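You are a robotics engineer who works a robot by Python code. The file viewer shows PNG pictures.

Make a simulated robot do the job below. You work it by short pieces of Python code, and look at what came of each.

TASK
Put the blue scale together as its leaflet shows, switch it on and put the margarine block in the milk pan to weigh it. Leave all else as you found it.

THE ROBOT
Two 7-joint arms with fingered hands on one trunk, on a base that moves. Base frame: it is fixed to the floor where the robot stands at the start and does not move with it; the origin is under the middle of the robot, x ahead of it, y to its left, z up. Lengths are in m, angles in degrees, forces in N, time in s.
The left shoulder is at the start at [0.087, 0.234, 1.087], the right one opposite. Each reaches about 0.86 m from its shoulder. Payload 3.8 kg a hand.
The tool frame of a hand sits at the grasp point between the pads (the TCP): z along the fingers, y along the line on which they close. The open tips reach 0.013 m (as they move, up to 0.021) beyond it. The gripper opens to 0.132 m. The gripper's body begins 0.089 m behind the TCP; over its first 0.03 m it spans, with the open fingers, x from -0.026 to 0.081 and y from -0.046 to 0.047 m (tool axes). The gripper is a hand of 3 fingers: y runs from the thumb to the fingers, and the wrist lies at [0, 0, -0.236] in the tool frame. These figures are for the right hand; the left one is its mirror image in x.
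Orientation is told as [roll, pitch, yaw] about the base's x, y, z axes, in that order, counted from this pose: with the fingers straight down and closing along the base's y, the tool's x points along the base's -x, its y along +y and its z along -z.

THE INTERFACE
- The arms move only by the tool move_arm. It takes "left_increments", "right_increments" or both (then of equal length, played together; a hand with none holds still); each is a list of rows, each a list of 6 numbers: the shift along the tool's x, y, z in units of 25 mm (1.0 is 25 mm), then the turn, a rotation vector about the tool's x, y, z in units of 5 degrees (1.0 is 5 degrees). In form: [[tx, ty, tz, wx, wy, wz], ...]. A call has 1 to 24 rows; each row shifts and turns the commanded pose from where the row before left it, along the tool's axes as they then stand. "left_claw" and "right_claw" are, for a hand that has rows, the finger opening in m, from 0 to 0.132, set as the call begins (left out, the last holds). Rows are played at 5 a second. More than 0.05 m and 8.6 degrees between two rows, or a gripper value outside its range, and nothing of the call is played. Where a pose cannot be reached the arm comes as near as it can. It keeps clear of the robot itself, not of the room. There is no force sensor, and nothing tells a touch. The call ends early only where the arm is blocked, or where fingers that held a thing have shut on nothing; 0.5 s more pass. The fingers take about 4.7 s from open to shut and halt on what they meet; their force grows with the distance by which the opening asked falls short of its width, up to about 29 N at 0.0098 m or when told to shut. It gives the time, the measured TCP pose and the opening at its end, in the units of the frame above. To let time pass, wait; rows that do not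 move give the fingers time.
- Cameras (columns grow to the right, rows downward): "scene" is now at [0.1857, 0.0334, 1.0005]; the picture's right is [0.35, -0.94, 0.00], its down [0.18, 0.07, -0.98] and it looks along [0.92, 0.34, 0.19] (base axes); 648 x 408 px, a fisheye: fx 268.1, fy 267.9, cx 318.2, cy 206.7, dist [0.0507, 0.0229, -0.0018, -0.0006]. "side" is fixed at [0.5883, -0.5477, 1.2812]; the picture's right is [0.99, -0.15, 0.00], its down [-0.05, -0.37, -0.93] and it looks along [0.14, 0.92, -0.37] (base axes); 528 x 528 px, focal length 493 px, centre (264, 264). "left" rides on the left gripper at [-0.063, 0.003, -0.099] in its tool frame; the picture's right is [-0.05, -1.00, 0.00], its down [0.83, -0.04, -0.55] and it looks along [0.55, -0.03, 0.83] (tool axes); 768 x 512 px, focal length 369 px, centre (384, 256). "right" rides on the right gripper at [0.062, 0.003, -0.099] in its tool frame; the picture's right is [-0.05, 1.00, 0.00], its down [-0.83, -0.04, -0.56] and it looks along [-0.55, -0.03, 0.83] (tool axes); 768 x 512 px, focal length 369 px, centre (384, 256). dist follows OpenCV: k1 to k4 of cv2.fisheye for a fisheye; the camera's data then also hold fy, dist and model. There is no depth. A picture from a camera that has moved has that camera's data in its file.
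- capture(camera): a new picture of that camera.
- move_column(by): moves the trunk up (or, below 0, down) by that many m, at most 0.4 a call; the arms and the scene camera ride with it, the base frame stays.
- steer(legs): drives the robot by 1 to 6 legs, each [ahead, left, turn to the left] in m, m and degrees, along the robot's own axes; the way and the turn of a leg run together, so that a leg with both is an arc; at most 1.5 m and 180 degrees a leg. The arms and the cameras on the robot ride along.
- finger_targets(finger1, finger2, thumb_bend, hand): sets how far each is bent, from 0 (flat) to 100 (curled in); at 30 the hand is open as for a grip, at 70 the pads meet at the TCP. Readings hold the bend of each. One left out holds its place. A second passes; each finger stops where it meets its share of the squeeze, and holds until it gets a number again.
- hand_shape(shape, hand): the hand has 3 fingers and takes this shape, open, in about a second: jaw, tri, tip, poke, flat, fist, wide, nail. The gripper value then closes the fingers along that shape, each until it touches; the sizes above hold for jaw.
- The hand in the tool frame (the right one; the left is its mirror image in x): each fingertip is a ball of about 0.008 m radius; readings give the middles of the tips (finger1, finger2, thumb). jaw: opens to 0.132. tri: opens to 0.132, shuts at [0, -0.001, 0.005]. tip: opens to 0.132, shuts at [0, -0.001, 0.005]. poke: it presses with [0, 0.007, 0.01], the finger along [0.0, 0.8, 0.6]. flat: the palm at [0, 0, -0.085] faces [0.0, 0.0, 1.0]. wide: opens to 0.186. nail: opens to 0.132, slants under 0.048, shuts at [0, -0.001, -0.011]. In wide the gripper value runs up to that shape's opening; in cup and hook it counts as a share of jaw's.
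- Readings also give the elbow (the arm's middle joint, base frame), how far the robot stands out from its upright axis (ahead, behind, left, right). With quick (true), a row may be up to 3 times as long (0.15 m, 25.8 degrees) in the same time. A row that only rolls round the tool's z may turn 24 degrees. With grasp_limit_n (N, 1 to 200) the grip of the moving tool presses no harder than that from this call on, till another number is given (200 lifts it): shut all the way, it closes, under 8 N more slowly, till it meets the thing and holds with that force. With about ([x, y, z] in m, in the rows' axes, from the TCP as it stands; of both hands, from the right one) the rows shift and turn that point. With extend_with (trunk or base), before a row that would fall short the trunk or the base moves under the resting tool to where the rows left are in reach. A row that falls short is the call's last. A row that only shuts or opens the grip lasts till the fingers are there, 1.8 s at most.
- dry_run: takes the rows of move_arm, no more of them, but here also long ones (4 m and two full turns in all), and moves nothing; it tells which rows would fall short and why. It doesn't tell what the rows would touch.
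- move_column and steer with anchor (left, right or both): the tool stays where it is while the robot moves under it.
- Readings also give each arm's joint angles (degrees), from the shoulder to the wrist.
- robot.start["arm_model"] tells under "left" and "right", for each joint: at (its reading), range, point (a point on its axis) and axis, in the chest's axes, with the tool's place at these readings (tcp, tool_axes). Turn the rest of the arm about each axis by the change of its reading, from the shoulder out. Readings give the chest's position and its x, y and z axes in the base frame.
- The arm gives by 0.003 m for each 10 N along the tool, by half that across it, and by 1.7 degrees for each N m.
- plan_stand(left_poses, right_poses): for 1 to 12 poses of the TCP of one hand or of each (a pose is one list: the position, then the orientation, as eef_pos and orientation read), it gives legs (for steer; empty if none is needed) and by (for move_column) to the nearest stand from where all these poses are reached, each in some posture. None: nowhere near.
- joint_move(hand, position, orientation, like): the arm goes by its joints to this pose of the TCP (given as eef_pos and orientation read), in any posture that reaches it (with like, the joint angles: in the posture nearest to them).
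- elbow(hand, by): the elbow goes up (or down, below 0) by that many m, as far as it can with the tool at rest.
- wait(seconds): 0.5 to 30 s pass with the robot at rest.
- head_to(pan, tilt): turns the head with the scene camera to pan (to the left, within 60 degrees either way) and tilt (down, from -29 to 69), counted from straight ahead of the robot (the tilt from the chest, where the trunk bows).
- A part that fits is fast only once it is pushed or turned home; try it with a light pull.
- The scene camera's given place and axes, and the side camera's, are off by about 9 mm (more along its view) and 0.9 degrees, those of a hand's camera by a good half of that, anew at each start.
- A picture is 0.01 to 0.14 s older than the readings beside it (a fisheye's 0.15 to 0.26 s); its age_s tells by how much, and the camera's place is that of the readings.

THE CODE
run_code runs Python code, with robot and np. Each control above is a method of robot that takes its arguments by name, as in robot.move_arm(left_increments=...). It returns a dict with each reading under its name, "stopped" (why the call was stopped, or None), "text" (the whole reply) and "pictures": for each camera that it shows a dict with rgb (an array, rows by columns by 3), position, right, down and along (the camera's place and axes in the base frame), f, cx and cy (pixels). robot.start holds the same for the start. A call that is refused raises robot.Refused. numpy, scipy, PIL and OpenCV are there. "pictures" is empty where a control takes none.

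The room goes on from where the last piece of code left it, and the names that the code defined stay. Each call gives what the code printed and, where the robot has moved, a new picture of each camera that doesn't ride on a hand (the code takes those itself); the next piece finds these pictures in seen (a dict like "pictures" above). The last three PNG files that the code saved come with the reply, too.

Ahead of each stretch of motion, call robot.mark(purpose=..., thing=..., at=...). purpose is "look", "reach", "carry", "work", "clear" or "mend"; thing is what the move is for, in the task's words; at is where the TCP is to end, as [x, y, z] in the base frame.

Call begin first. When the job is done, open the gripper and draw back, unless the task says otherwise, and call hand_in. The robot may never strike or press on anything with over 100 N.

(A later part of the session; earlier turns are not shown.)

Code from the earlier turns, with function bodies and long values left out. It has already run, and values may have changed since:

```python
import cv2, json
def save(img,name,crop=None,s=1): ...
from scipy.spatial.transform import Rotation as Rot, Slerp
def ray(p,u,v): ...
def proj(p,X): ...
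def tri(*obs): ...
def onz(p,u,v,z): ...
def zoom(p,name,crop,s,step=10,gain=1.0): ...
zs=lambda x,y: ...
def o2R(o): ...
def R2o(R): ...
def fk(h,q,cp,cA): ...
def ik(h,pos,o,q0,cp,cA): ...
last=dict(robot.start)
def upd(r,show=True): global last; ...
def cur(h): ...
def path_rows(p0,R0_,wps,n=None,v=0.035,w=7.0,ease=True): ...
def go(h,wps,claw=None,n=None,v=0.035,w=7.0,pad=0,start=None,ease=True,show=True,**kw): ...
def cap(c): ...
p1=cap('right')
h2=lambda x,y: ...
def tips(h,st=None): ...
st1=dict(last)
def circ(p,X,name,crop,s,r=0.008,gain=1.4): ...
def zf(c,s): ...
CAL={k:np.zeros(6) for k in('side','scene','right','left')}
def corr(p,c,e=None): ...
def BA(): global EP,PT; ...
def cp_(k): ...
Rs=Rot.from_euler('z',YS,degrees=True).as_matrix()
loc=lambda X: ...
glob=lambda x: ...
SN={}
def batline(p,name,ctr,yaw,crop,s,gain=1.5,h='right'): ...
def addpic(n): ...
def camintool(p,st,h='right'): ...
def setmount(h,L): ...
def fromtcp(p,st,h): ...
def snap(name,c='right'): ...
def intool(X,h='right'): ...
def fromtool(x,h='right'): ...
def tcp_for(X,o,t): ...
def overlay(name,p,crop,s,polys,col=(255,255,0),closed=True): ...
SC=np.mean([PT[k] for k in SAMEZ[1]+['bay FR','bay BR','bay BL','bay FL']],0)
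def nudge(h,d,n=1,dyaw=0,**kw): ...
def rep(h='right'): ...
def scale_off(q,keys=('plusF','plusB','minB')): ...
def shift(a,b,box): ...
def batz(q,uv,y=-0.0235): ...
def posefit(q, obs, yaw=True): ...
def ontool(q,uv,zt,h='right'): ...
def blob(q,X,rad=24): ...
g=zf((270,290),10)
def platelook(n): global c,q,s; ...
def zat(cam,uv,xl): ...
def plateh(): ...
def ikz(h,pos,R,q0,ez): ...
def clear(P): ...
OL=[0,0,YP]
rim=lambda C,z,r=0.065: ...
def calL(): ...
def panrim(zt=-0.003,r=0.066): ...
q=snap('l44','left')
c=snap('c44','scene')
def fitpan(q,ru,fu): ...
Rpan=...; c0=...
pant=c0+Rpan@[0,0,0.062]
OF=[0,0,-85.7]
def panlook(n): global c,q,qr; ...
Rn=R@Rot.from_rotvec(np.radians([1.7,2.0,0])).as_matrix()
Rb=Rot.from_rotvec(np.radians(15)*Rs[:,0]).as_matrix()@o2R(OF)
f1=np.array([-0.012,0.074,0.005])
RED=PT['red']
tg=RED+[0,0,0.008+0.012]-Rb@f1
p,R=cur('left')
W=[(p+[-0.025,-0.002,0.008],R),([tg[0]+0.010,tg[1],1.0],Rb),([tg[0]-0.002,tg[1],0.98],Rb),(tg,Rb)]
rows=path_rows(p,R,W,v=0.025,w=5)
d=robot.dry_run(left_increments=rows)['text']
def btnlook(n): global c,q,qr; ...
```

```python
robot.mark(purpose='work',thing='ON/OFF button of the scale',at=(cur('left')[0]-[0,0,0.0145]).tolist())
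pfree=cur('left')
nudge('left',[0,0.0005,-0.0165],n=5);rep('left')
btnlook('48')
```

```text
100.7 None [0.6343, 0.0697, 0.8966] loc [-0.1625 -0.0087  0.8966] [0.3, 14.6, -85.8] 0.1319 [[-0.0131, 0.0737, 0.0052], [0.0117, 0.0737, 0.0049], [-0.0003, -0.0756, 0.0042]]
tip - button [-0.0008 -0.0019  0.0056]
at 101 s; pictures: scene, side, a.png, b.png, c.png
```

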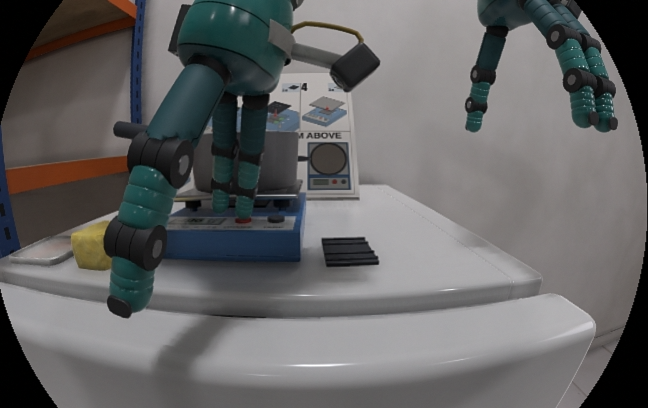

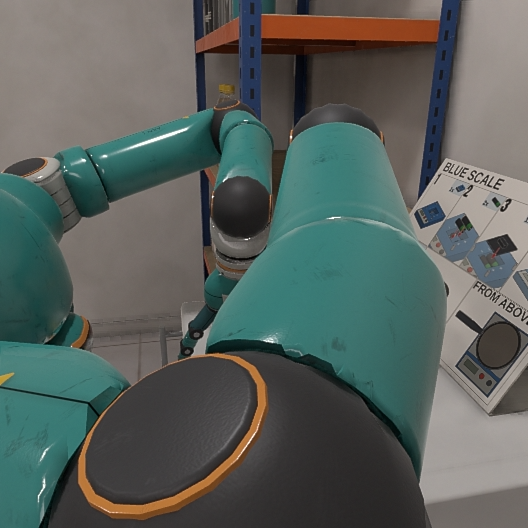

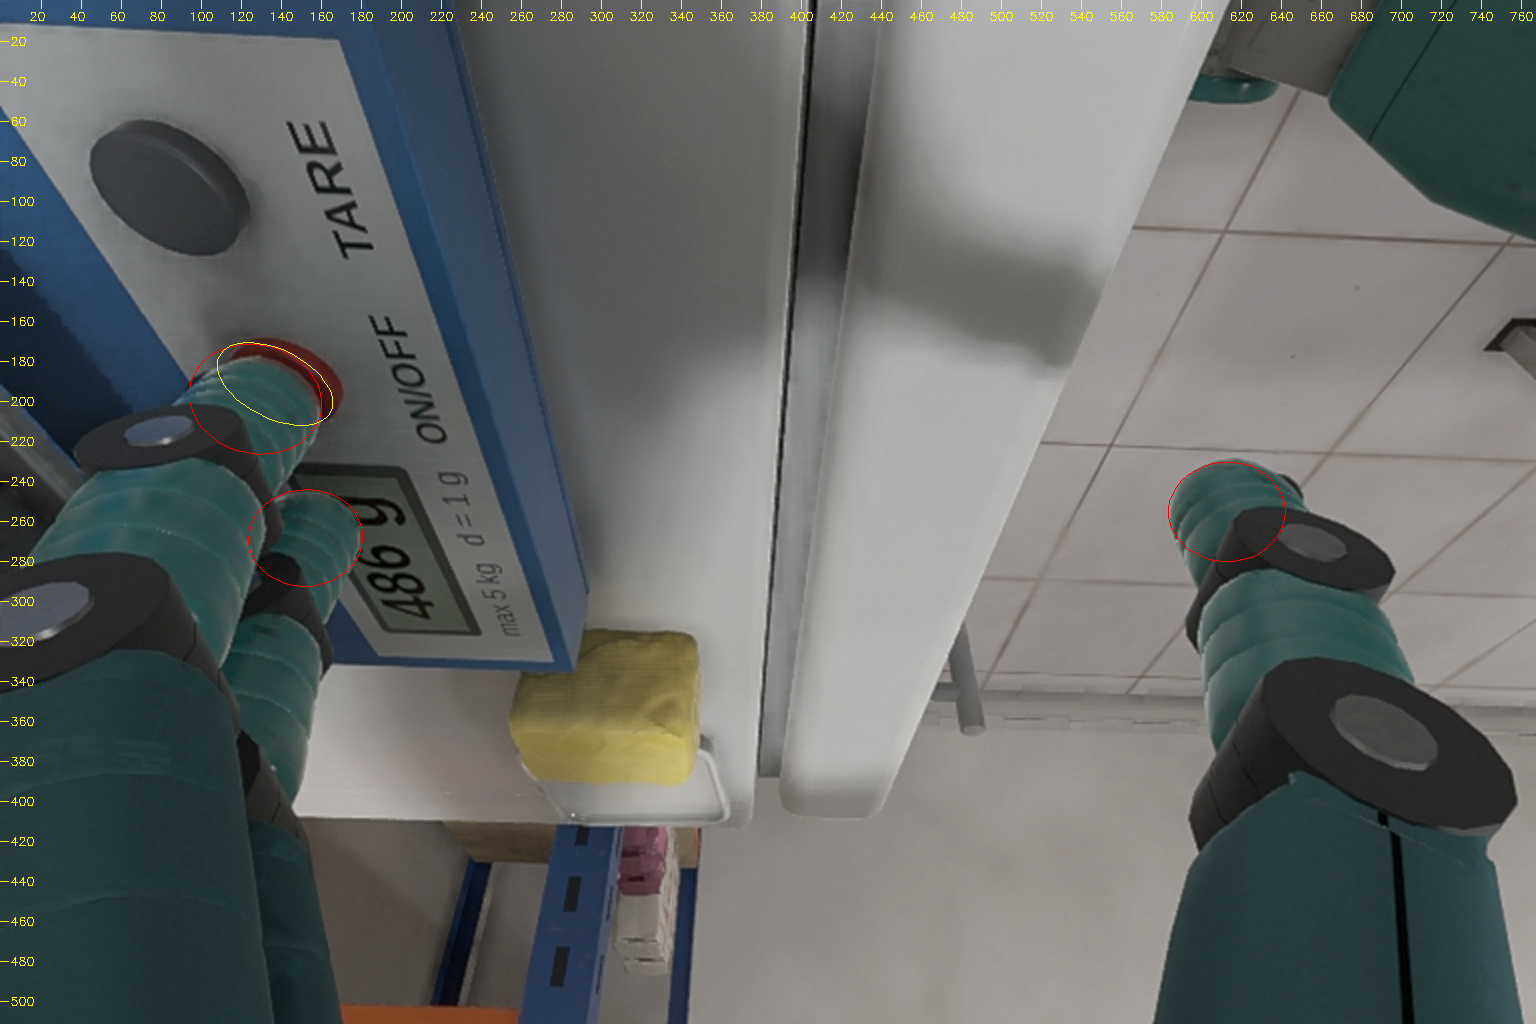

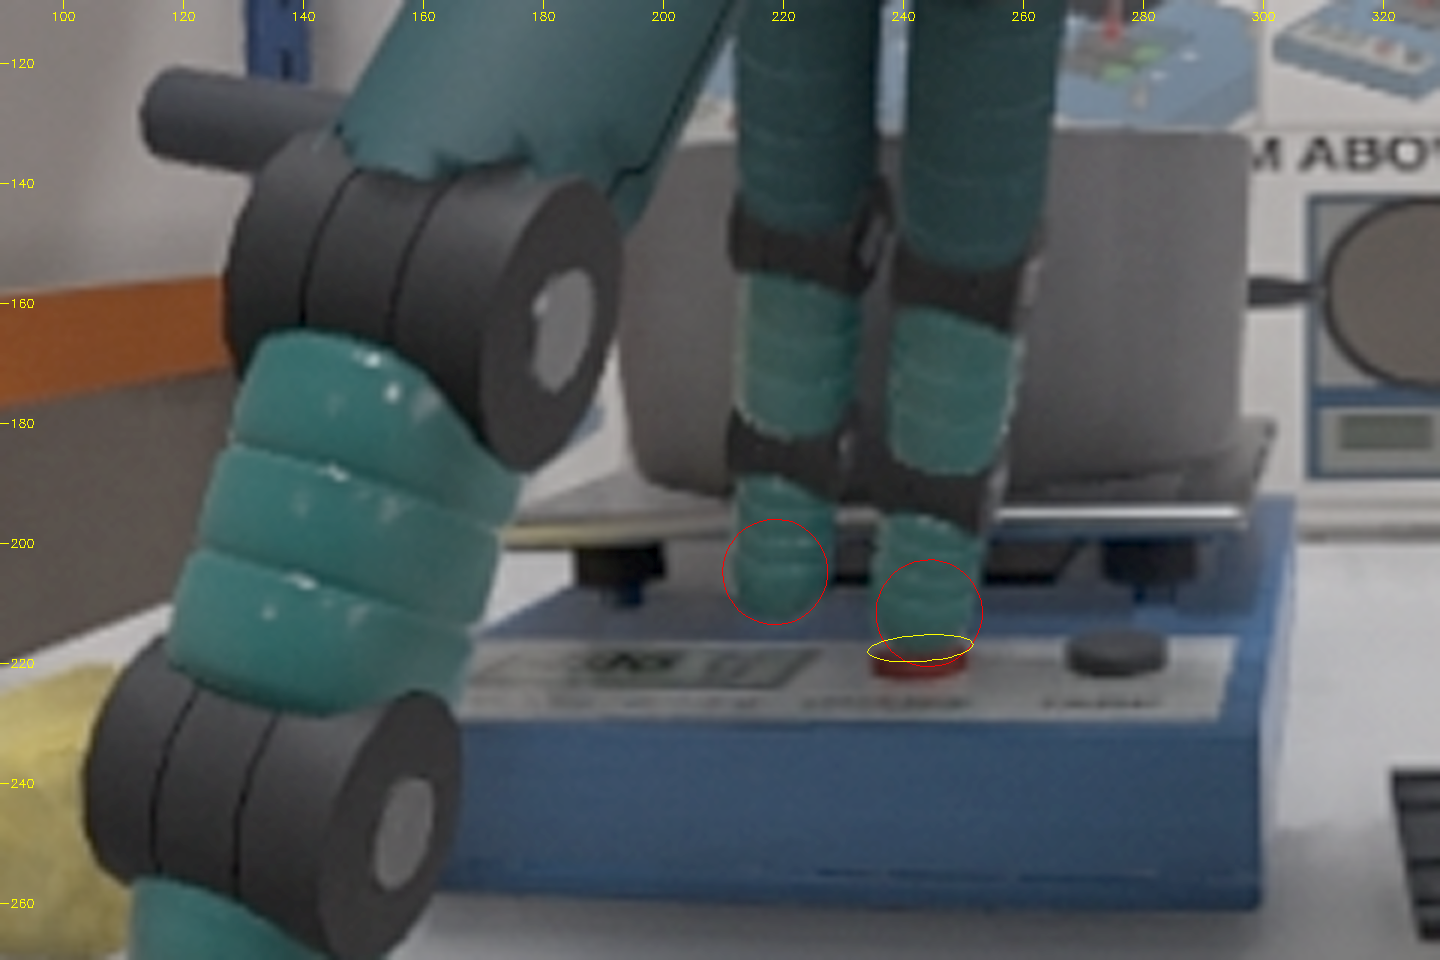

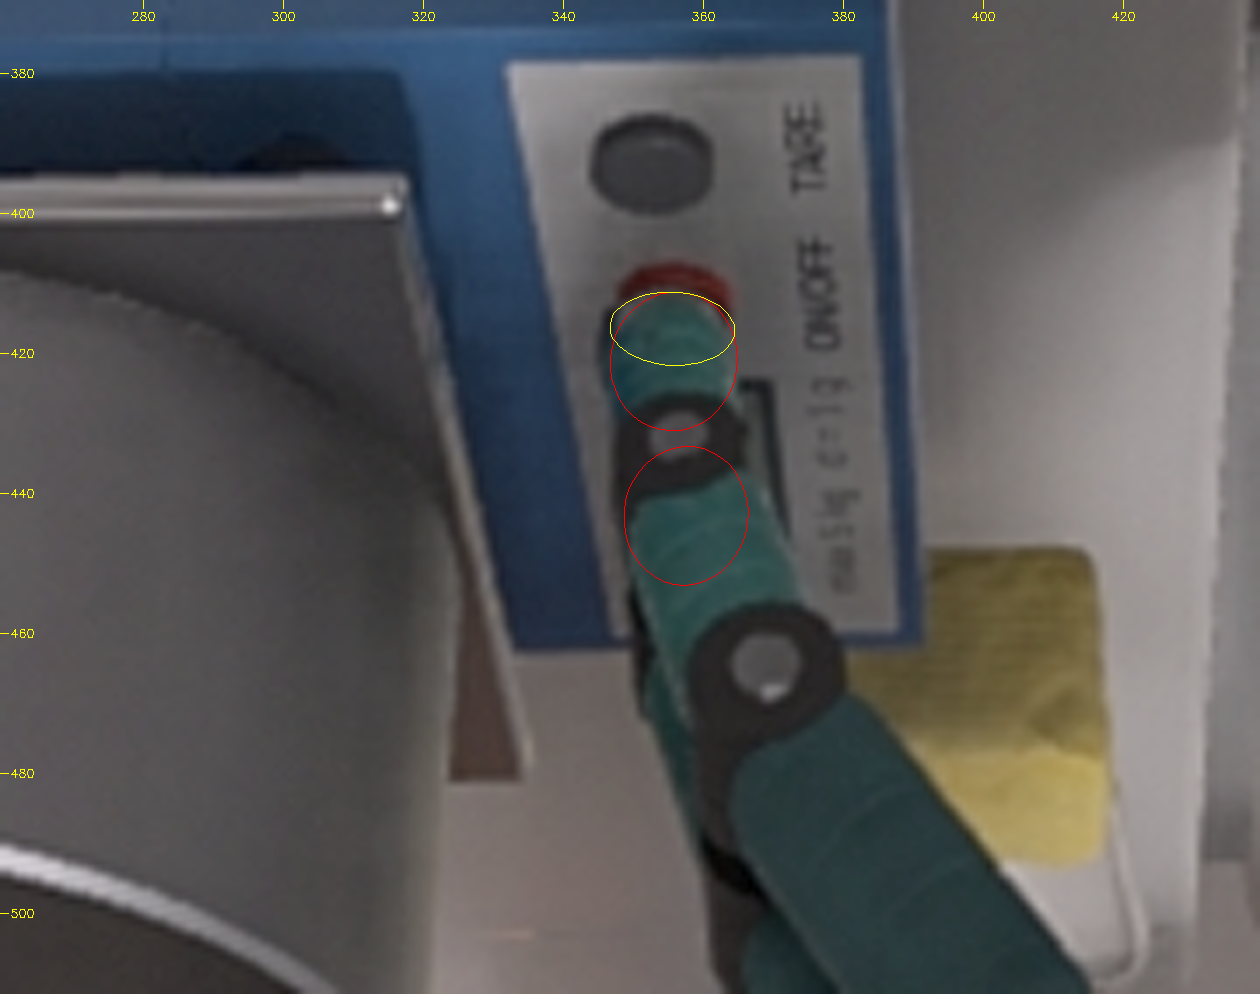

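```python
nudge('left',[0,0,0.0155],n=3);rep('left')
def disp(q,name):
    Ls=[glob(x) for x in[(-0.070,0.072,0.8795),(-0.070,-0.072,0.8795),(-0.120,-0.072,0.8795),(-0.120,0.072,0.8795)]]
    H=cv2.getPerspectiveTransform(proj(q,np.array(Ls)).astype(np.float32),np.float32([[0,0],[1008,0],[1008,350],[0,350]]))
    save(cv2.warpPerspective(q['rgb'],H,(1008,350),flags=cv2.INTER_CUBIC),name)
upd(robot.wait(seconds=1.0),False)
q=snap('l49','left');disp(q,'a.png')
```

```text
101.7 None [0.6348, 0.0693, 0.9096] loc [-0.162  -0.0092  0.9096] [0.0, 14.7, -85.9] 0.1319 [[-0.0131, 0.0737, 0.0052], [0.0117, 0.0737, 0.0049], [-0.0003, -0.0756, 0.0042]]
at 103 s; pictures: scene, side, a.png
```

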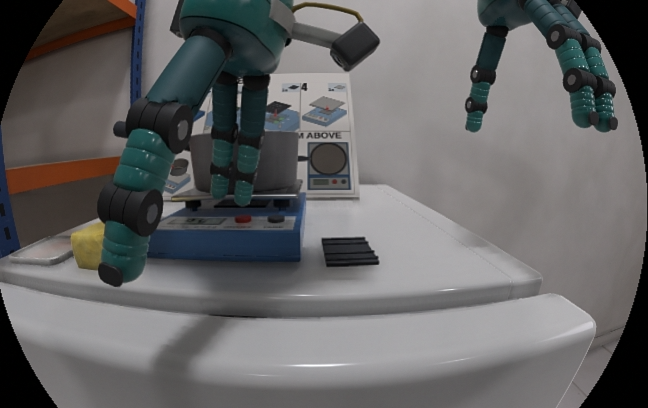

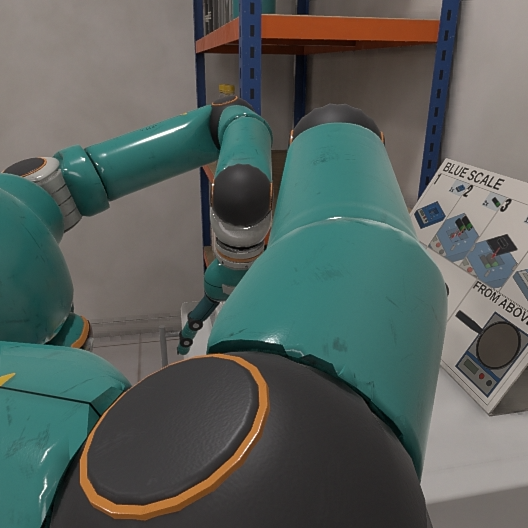

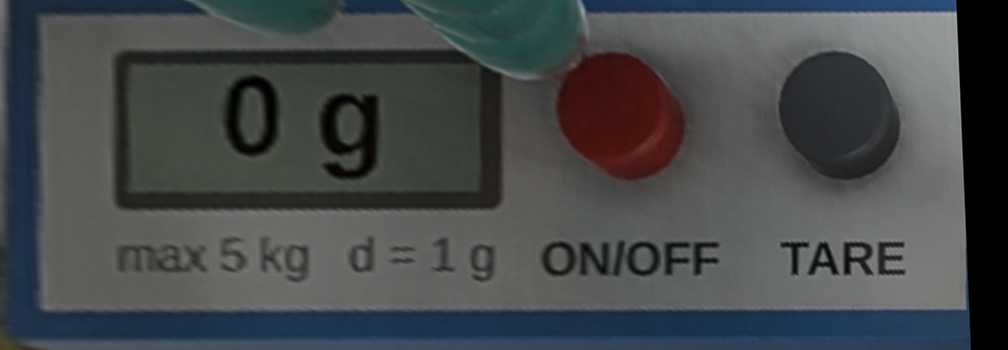

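```python
def knuck(p,st,uv,xp,h='right'):
    q_=corr(fromtcp(p,st,h),CAL[h]);o,d=ray(q_,*h2(*uv));R=o2R(st[h+'_orientation']);o=R.T@(o-np.array(st[h+'_eef_pos']));d=R.T@d;return (o+d*(xp-o[0])/d[0])[1:]
KG={}
for p,st,U in [(SN['p5'][0],SN['p5'][2],[(968,384),(1182,509),(577,487),(330,626)]),(SN['p2'][0],SN['p2'][2],[(1020,384),(1243,514),(526,492),(271,643)]),(p1,st1,[(1287,393),(1450,558),(268,512),(97,703)])]:
    KG[st['right_opening']]=[knuck(p,st,u,x) for u,x in zip(U,(0.0235,0.025,0.0115,0.013))];print(st['right_opening'],KG[st['right_opening']])
# cross-check with the side camera (thumb, opening 0.009)
st=SN['s25'][2];S_=corr(SN['s25'][0],CAL['side']);R=o2R(st['right_orientation'])
for u in[(567,178)]:
    o,d=ray(S_,*zf((300,310),10)(*u));o=R.T@(o-np.array(st['right_eef_pos']));d=R.T@d;print(o+d*(0.0115-o[0])/d[0])
st=SN['s31'][2];R=o2R(st['right_orientation'])
for u in[(1163,240),(1140,52)]:
    o,d=ray(S_,*g(*u));o=R.T@(o-np.array(st['right_eef_pos']));d=R.T@d;print(o+d*(0.012-o[0])/d[0])
```

```text
0.009 [array([ 0.0265, -0.019 ]), array([ 0.0374, -0.049 ]), array([-0.0226, -0.0189]), array([-0.0409, -0.046 ])]
0.0255 [array([ 0.0324, -0.0197]), array([ 0.0418, -0.05  ]), array([-0.0291, -0.0197]), array([-0.0456, -0.0481])]
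0.1096 [array([ 0.06  , -0.0251]), array([ 0.0533, -0.0567]), array([-0.0617, -0.0219]), array([-0.0574, -0.0552])]
[ 0.0115 -0.0217 -0.0178]
[ 0.012  -0.0667 -0.0198]
[ 0.012  -0.0594 -0.052 ]
at 103 s; pictures: none, as the robot has not moved
```

```python
MG=np.array([0.668,0.1975]);OM=[0,0,-84.5]
robot.mark(purpose='reach',thing='margarine block',at=[MG[0],MG[1],0.874])
go('left',[([0.628,0.095,0.922],Rot.from_rotvec(np.radians(11)*Rs[:,0]).as_matrix()@o2R(OF)),([0.640,0.170,0.922],OM),([MG[0]-0.004,MG[1]-0.002,0.916],OM),([MG[0],MG[1],0.905],OM)],claw=0.066,n=13,show=False);rep('left')
q=snap('l50','left');c=snap('c50','scene')
Rm=Rot.from_euler('z',5.5,degrees=True).as_matrix()
box=lambda z:[np.r_[MG,z]+Rm@[a*0.025,b*0.0185,0] for a,b in[(-1,-1),(1,-1),(1,1),(-1,1)]]
circ(q,tips('left'),'a.png',(0,0,768,512),2,gain=1.2);overlay('a.png',q,(0,0),2,[box(0.882),box(0.85),[PT[k] for k in ['scale FR top','scale FL top','scale BL top','scale BR top']]])
circ(c,tips('left'),'b.png',(0,130,240,290),6);overlay('b.png',c,(0,130),6,[box(0.882),box(0.85)])
```

```text
105.6 None [0.6667, 0.1983, 0.9065] loc [-0.1205  0.1171  0.9065] [-0.2, 0.2, -84.7] 0.0657 [[-0.0115, 0.0415, 0.0046], [0.012, 0.0407, 0.0057], [-0.0003, -0.0425, 0.0053]]
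at 106 s; pictures: scene, side, a.png, b.png
```

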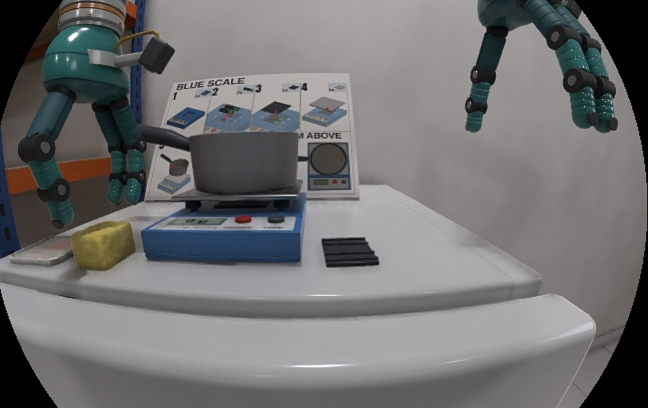

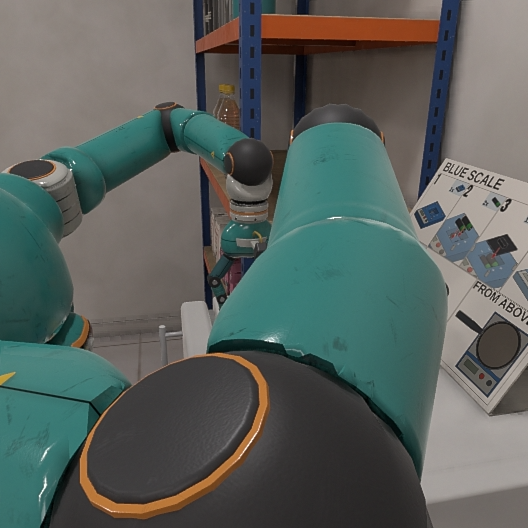

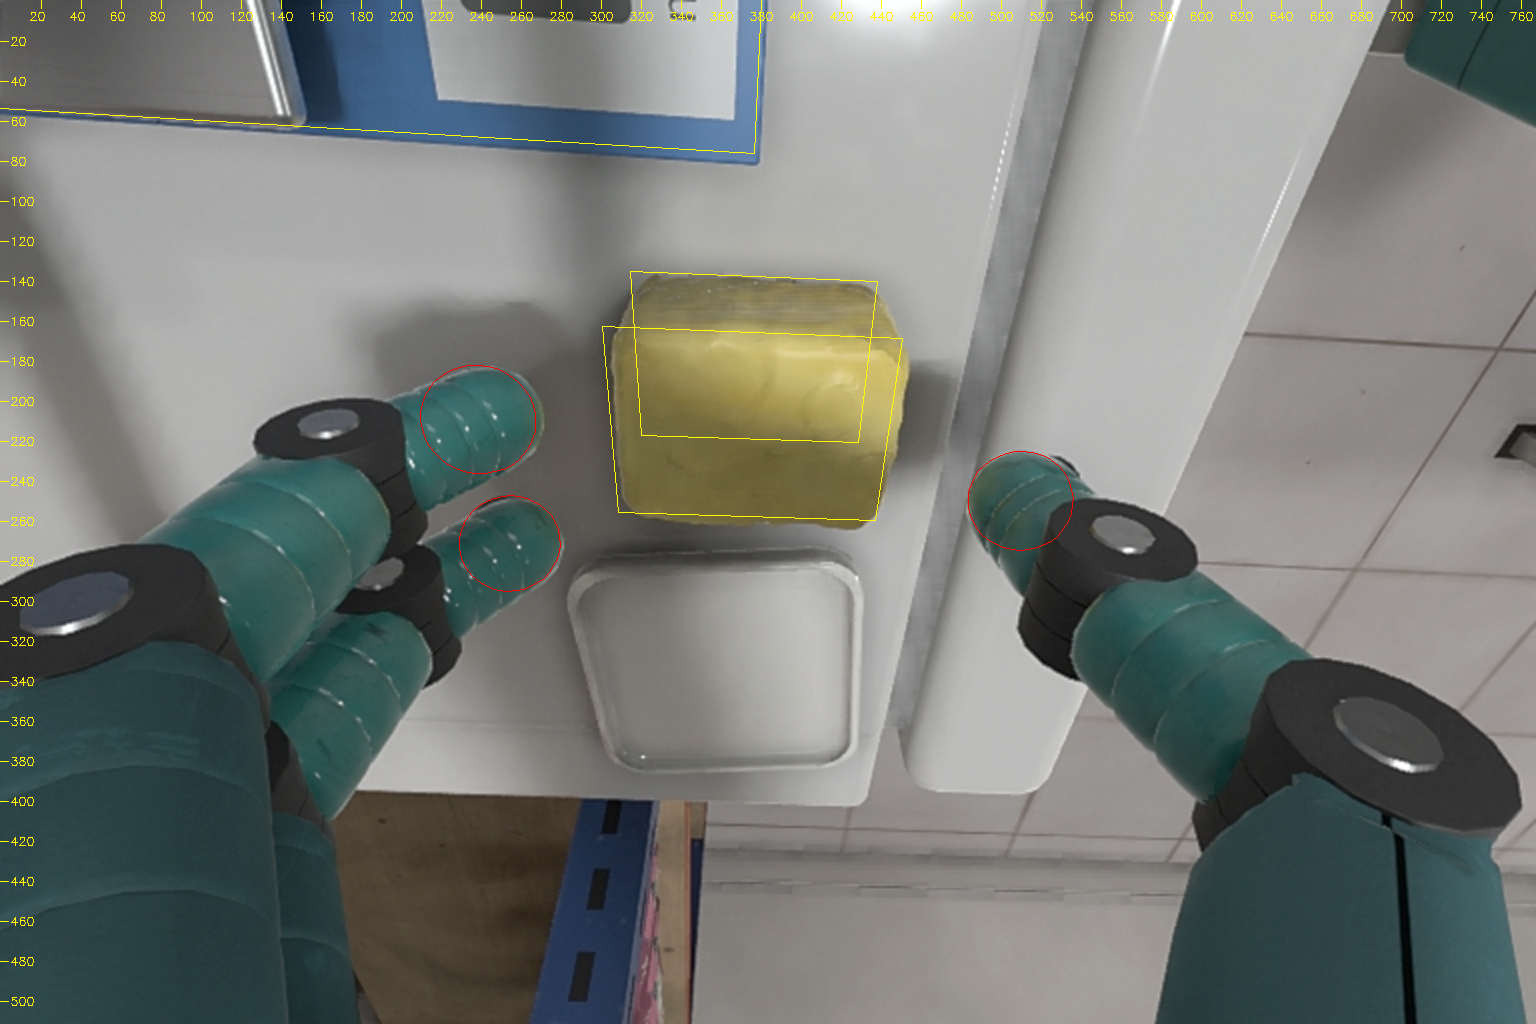

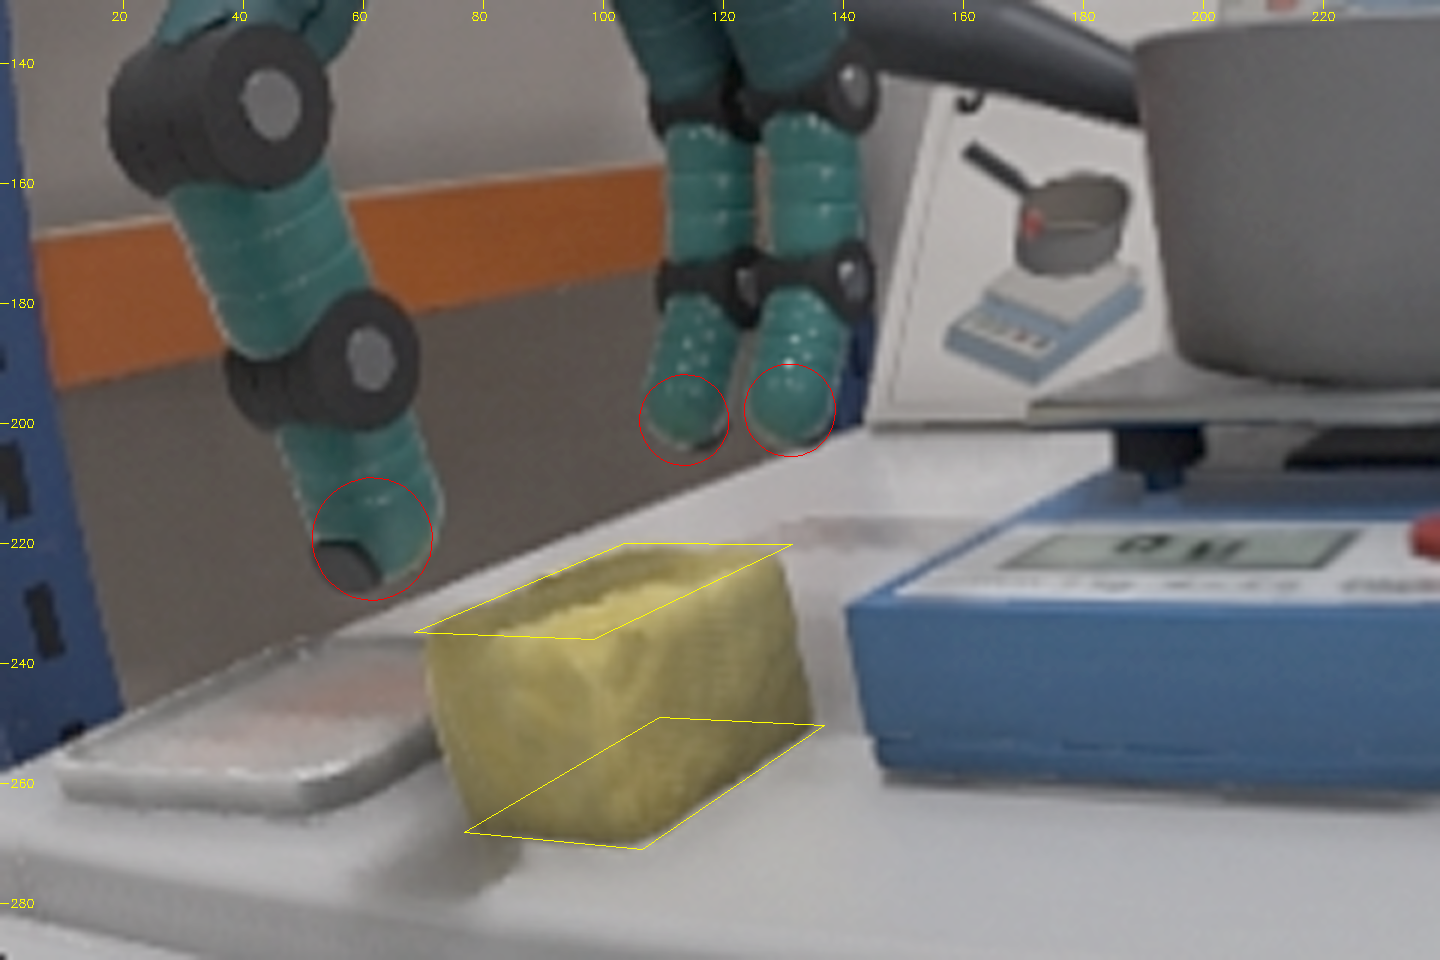

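```python
go('left',[([0.667,0.1988,0.874],OM)],claw=0.061,n=5,show=False);rep('left')
upd(robot.move_arm(left_increments=[[0]*6],left_claw=0.03,grasp_limit_n=5),False);rep('left')
zg=last['left_eef_pos'][2];qg=snap('l51','left')
robot.mark(purpose='carry',thing='margarine block',at=[SC[0],SC[1],0.927])
nudge('left',[0,0,0.025],n=4);rep('left')
q=snap('l52','left');c=snap('c52','scene')
save(np.hstack([qg['rgb'][120:380,200:560],q['rgb'][120:380,200:560]]),'a.png',None,2)
circ(c,tips('left'),'b.png',(0,130,240,290),6)
gq=zf((90,90),6);cc=corr(SN['c46'][0],CAL['scene'])
print('pan rim centre',loc(np.array(SN['l46'][2]['left_eef_pos'])+o2R(SN['l46'][2]['left_orientation'])@c0))
```

```text
107.2 None [0.667, 0.1986, 0.873] loc [-0.1202  0.1174  0.873 ] [0.3, -0.2, -84.0] 0.0604 [[-0.0118, 0.0383, 0.0051], [0.0117, 0.0376, 0.0045], [0.0004, -0.0391, 0.0031]]
108.1 None [0.6672, 0.1987, 0.8735] loc [-0.12    0.1174  0.8735] [0.3, -0.2, -84.0] 0.0466 [[-0.0122, 0.032, 0.0058], [0.0119, 0.0326, 0.0058], [0.0007, -0.0339, 0.0051]]
109.2 None [0.6669, 0.1981, 0.8984] loc [-0.1204  0.1169  0.8984] [0.3, -0.3, -84.0] 0.0456 [[-0.0122, 0.032, 0.0058], [0.0119, 0.0326, 0.0058], [0.0007, -0.0339, 0.0051]]
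pan rim centre [ 0.0019 -0.0022  0.9601]
at 109 s; pictures: scene, side, a.png, b.png
```

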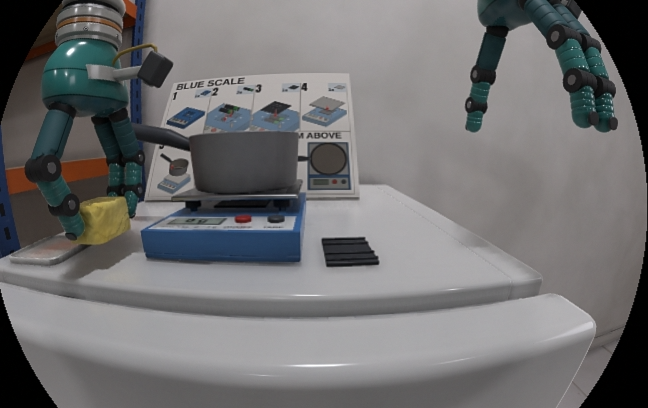

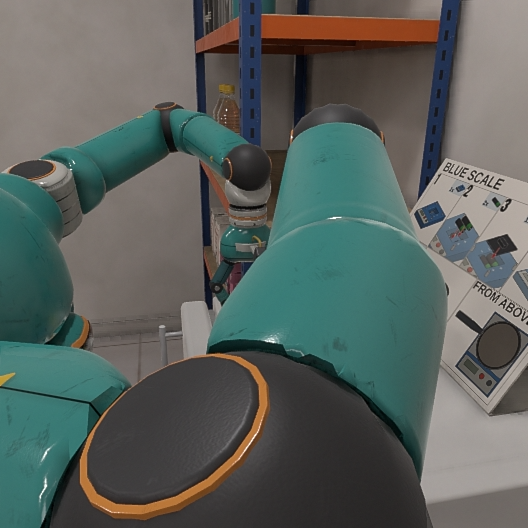

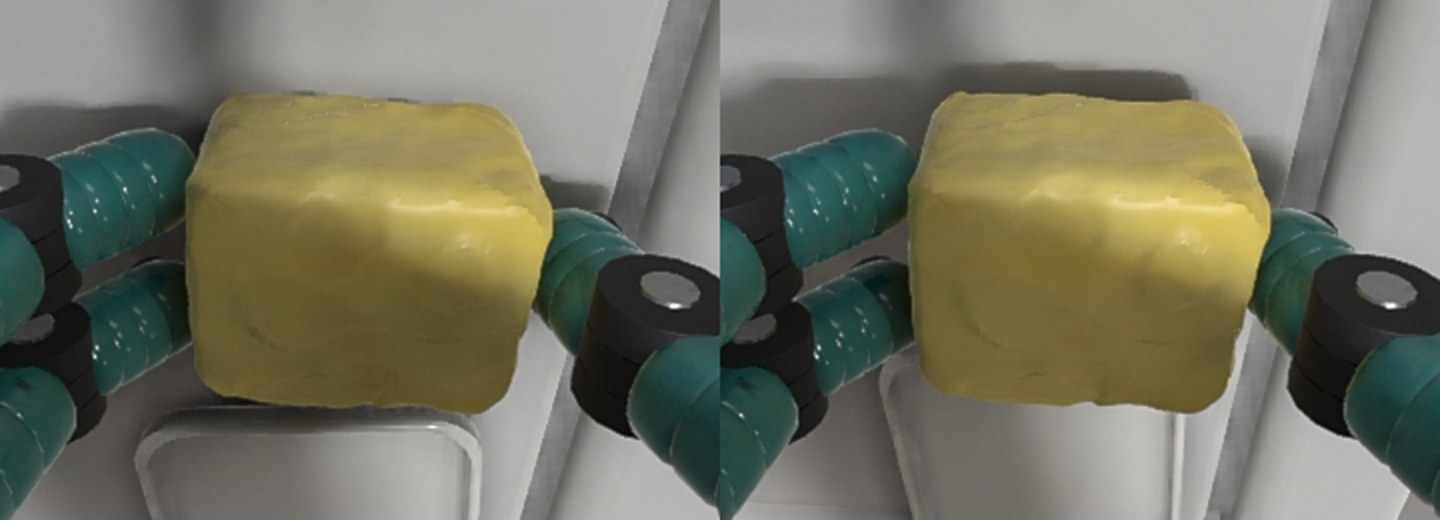

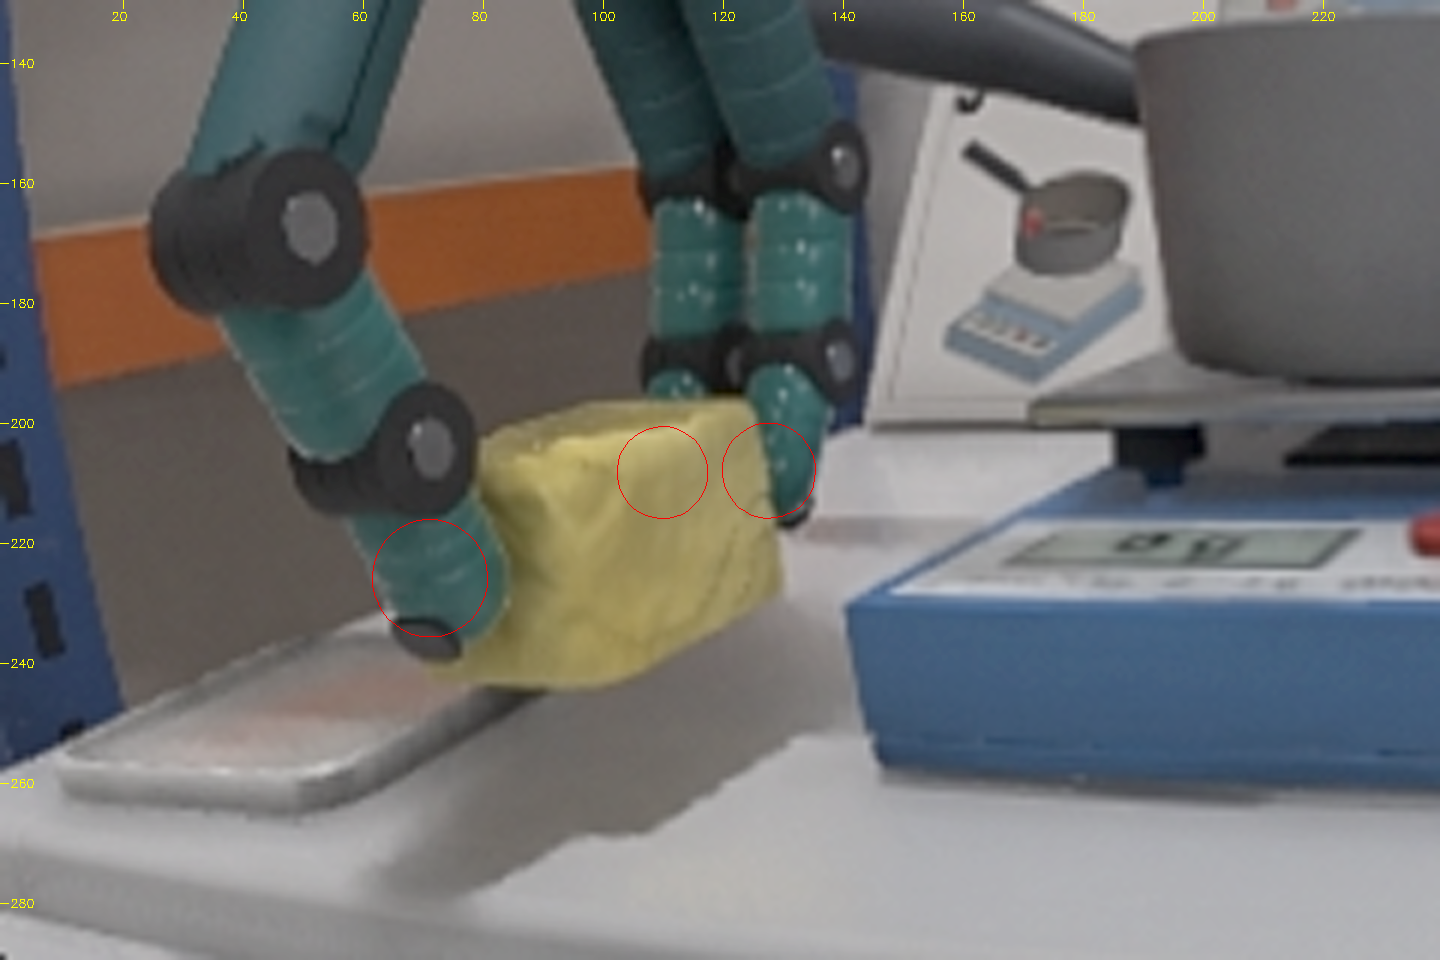

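```python
PN=glob([0.0015,-0.002,0])
go('left',[([0.668,0.192,0.965],OM),([0.690,0.168,1.003],OM),([PN[0]-0.02,PN[1]+0.014,1.005],OM),([PN[0],PN[1],0.992],OM),([PN[0],PN[1],0.938],OM)],v=0.022,show=False);rep('left')
q=snap('l53','left');qr=snap('p53')
circ(q,tips('left'),'a.png',(0,0,768,512),2,gain=1.3);overlay('a.png',q,(0,0),2,[rim(PN,0.9605,0.066),rim(PN,0.9025,0.06)])
disp(qr,'b.png')
```

```text
112.9 None [0.7983, 0.0867, 0.9378] loc [ 0.0023 -0.0041  0.9378] [0.0, 0.3, -84.7] 0.0454 [[-0.0122, 0.032, 0.0058], [0.0119, 0.0326, 0.0058], [-0.0003, -0.0321, 0.0052]]
at 113 s; pictures: scene, side, a.png, b.png
```

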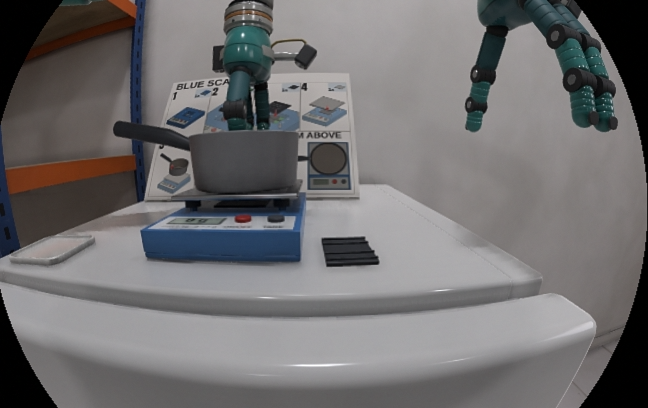

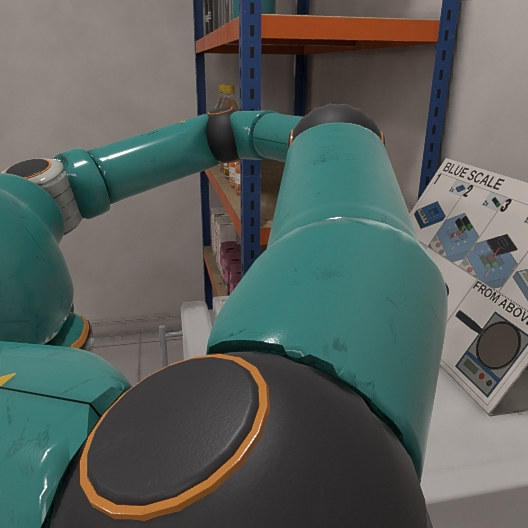

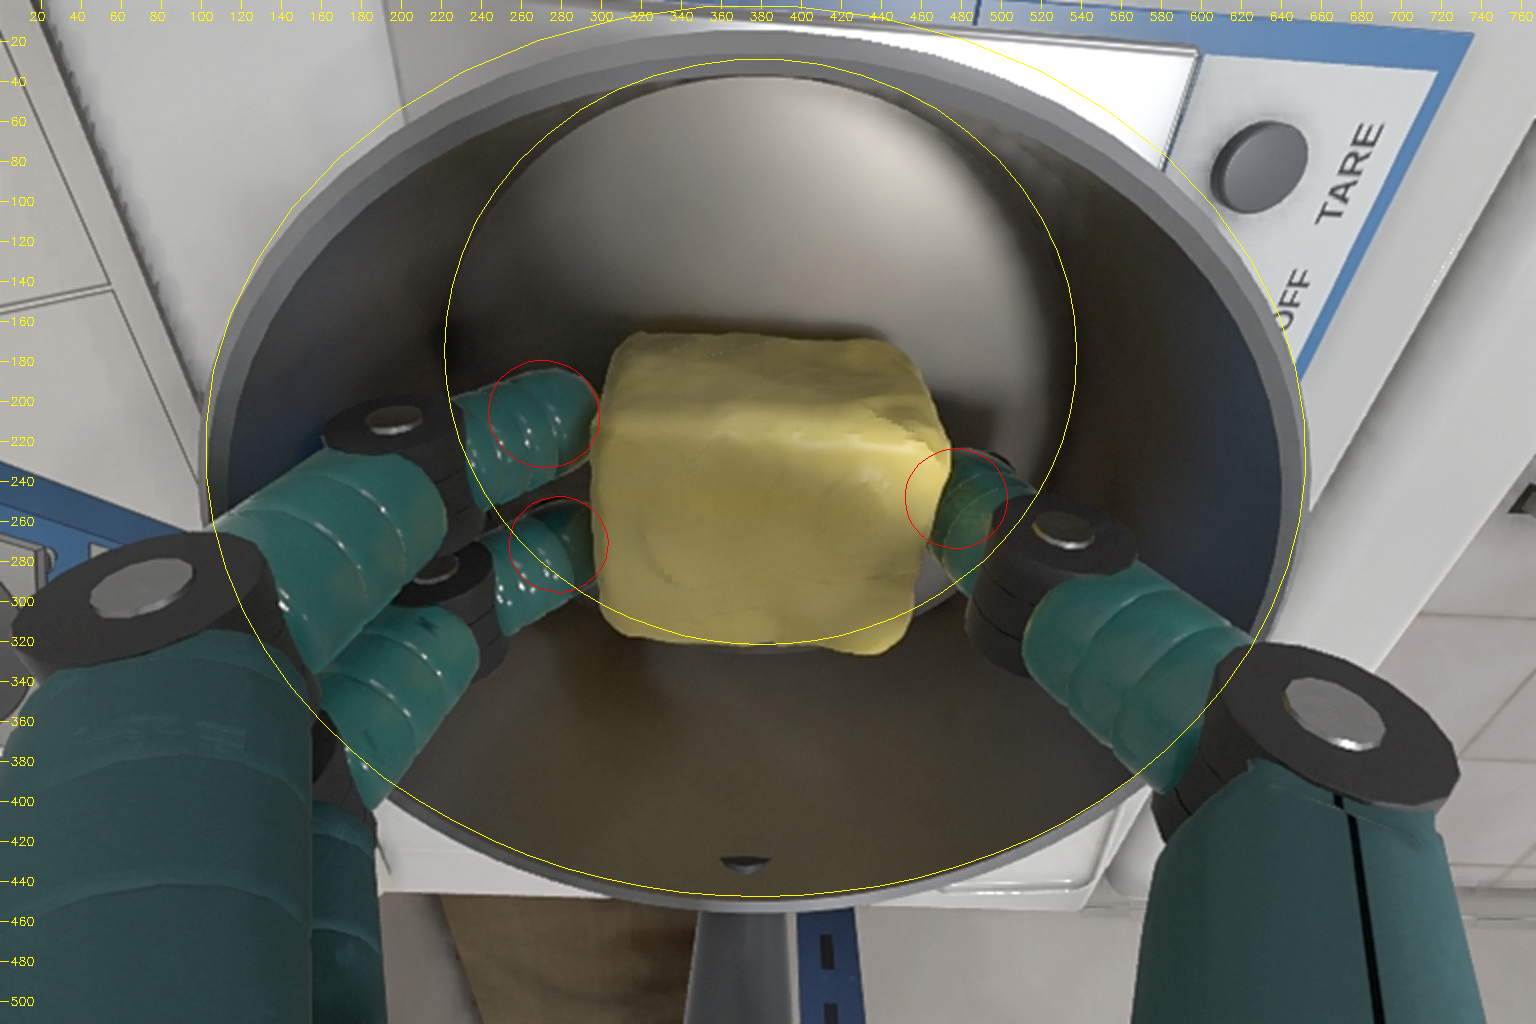

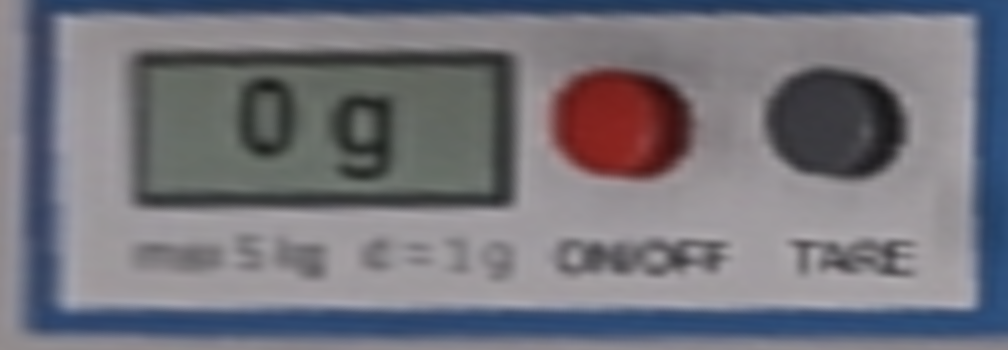

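```python
nudge('left',[-0.0005,0.003,-0.012],n=4);rep('left')
q=snap('l54','left');qr=snap('p54')
save(q['rgb'],'a.png',None,1.5);disp(qr,'b.png')
```

```text
114.1 None [0.7971, 0.0904, 0.9263] loc [ 0.0014 -0.0003  0.9263] [0.1, 0.2, -84.7] 0.0454 [[-0.0122, 0.032, 0.0058], [0.0119, 0.0326, 0.0058], [0.0004, -0.0317, 0.0035]]
at 114 s; pictures: scene, side, a.png, b.png
```

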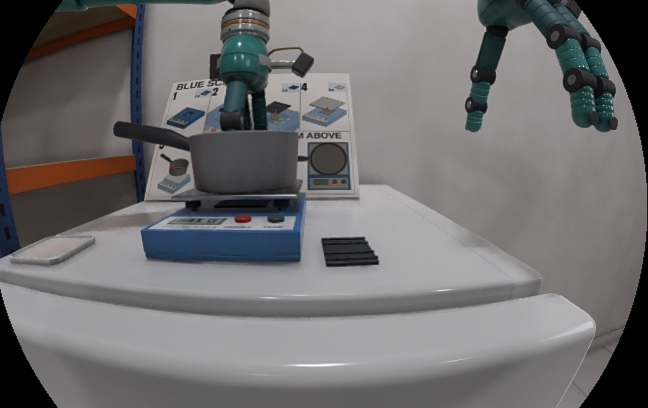

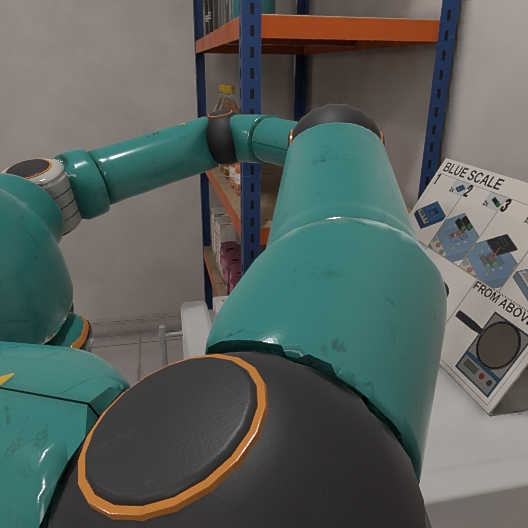

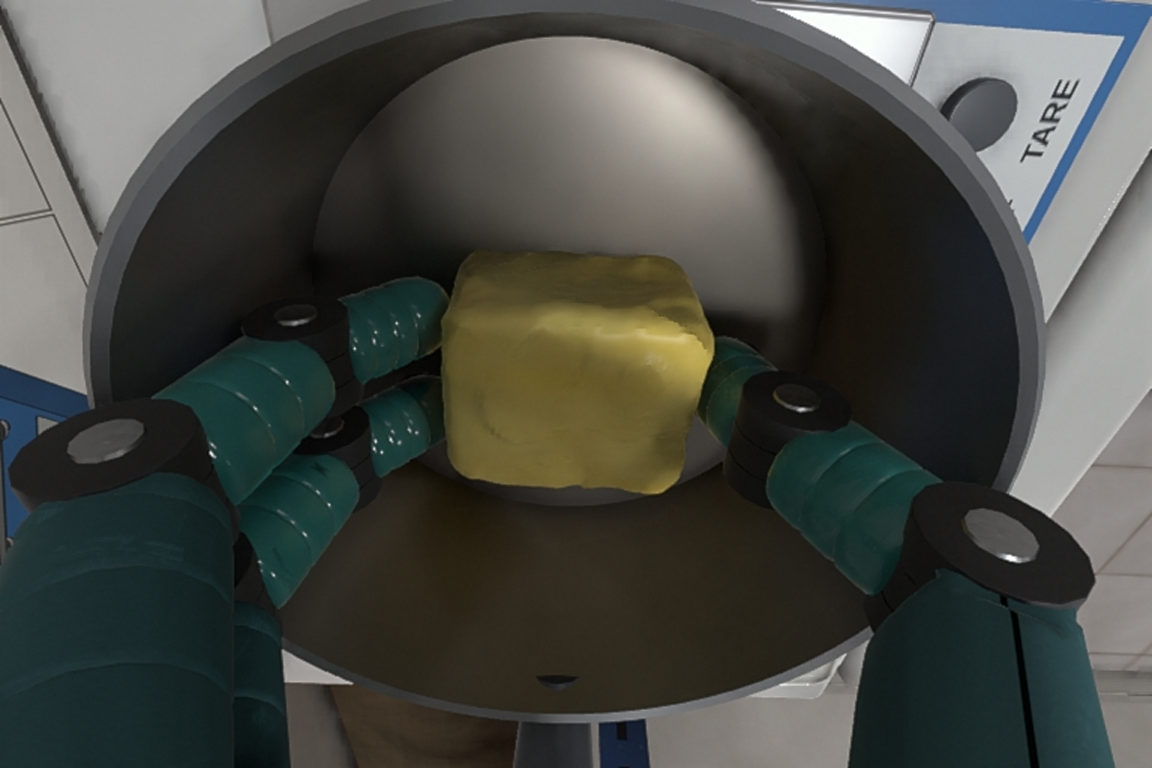

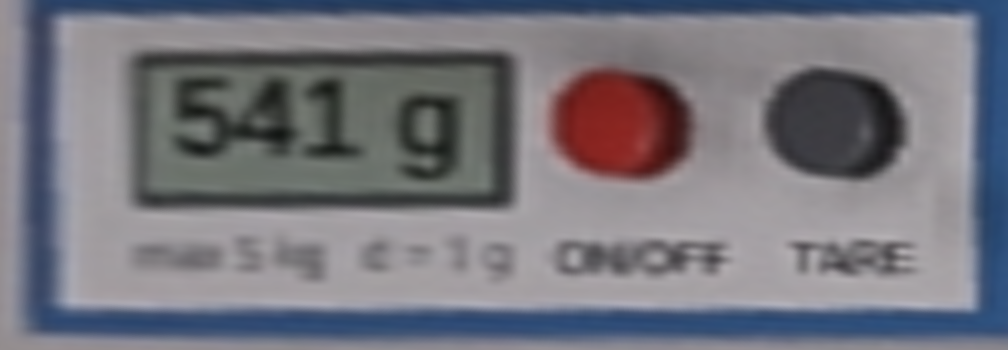

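```python
robot.mark(purpose='clear',thing='margarine block',at=[0.67,0.13,1.03])
upd(robot.move_arm(left_increments=[[0]*6],left_claw=0.059),False);rep('left')
p,R=cur('left')
go('left',[(p+[0,0,0.068],R),(p+[-0.025,0.008,0.092],R),([0.67,0.13,1.03],R)],v=0.028,show=False);rep('left')
upd(robot.wait(seconds=1.5),False)
q=snap('l55','left');qr=snap('p55');c=snap('c55','scene')
save(q['rgb'],'a.png',None,2);disp(qr,'b.png');zoom(c,'c.png',(0,60,400,280),4,50,1.2)
```

```text
116.0 None [0.7959, 0.0903, 0.9261] loc [ 0.0002 -0.0003  0.9261] [-0.4, 0.3, -84.7] 0.0563 [[-0.0126, 0.0375, 0.006], [0.0119, 0.0363, 0.0046], [-0.0005, -0.0371, 0.004]]
118.3 None [0.6683, 0.1309, 1.0275] loc [-0.124   0.0497  1.0275] [0.1, 0.3, -84.7] 0.059 [[-0.0128, 0.0375, 0.0054], [0.0129, 0.0379, 0.0048], [0.0009, -0.0385, 0.0037]]
at 120 s; pictures: scene, side, a.png, b.png, c.png
```

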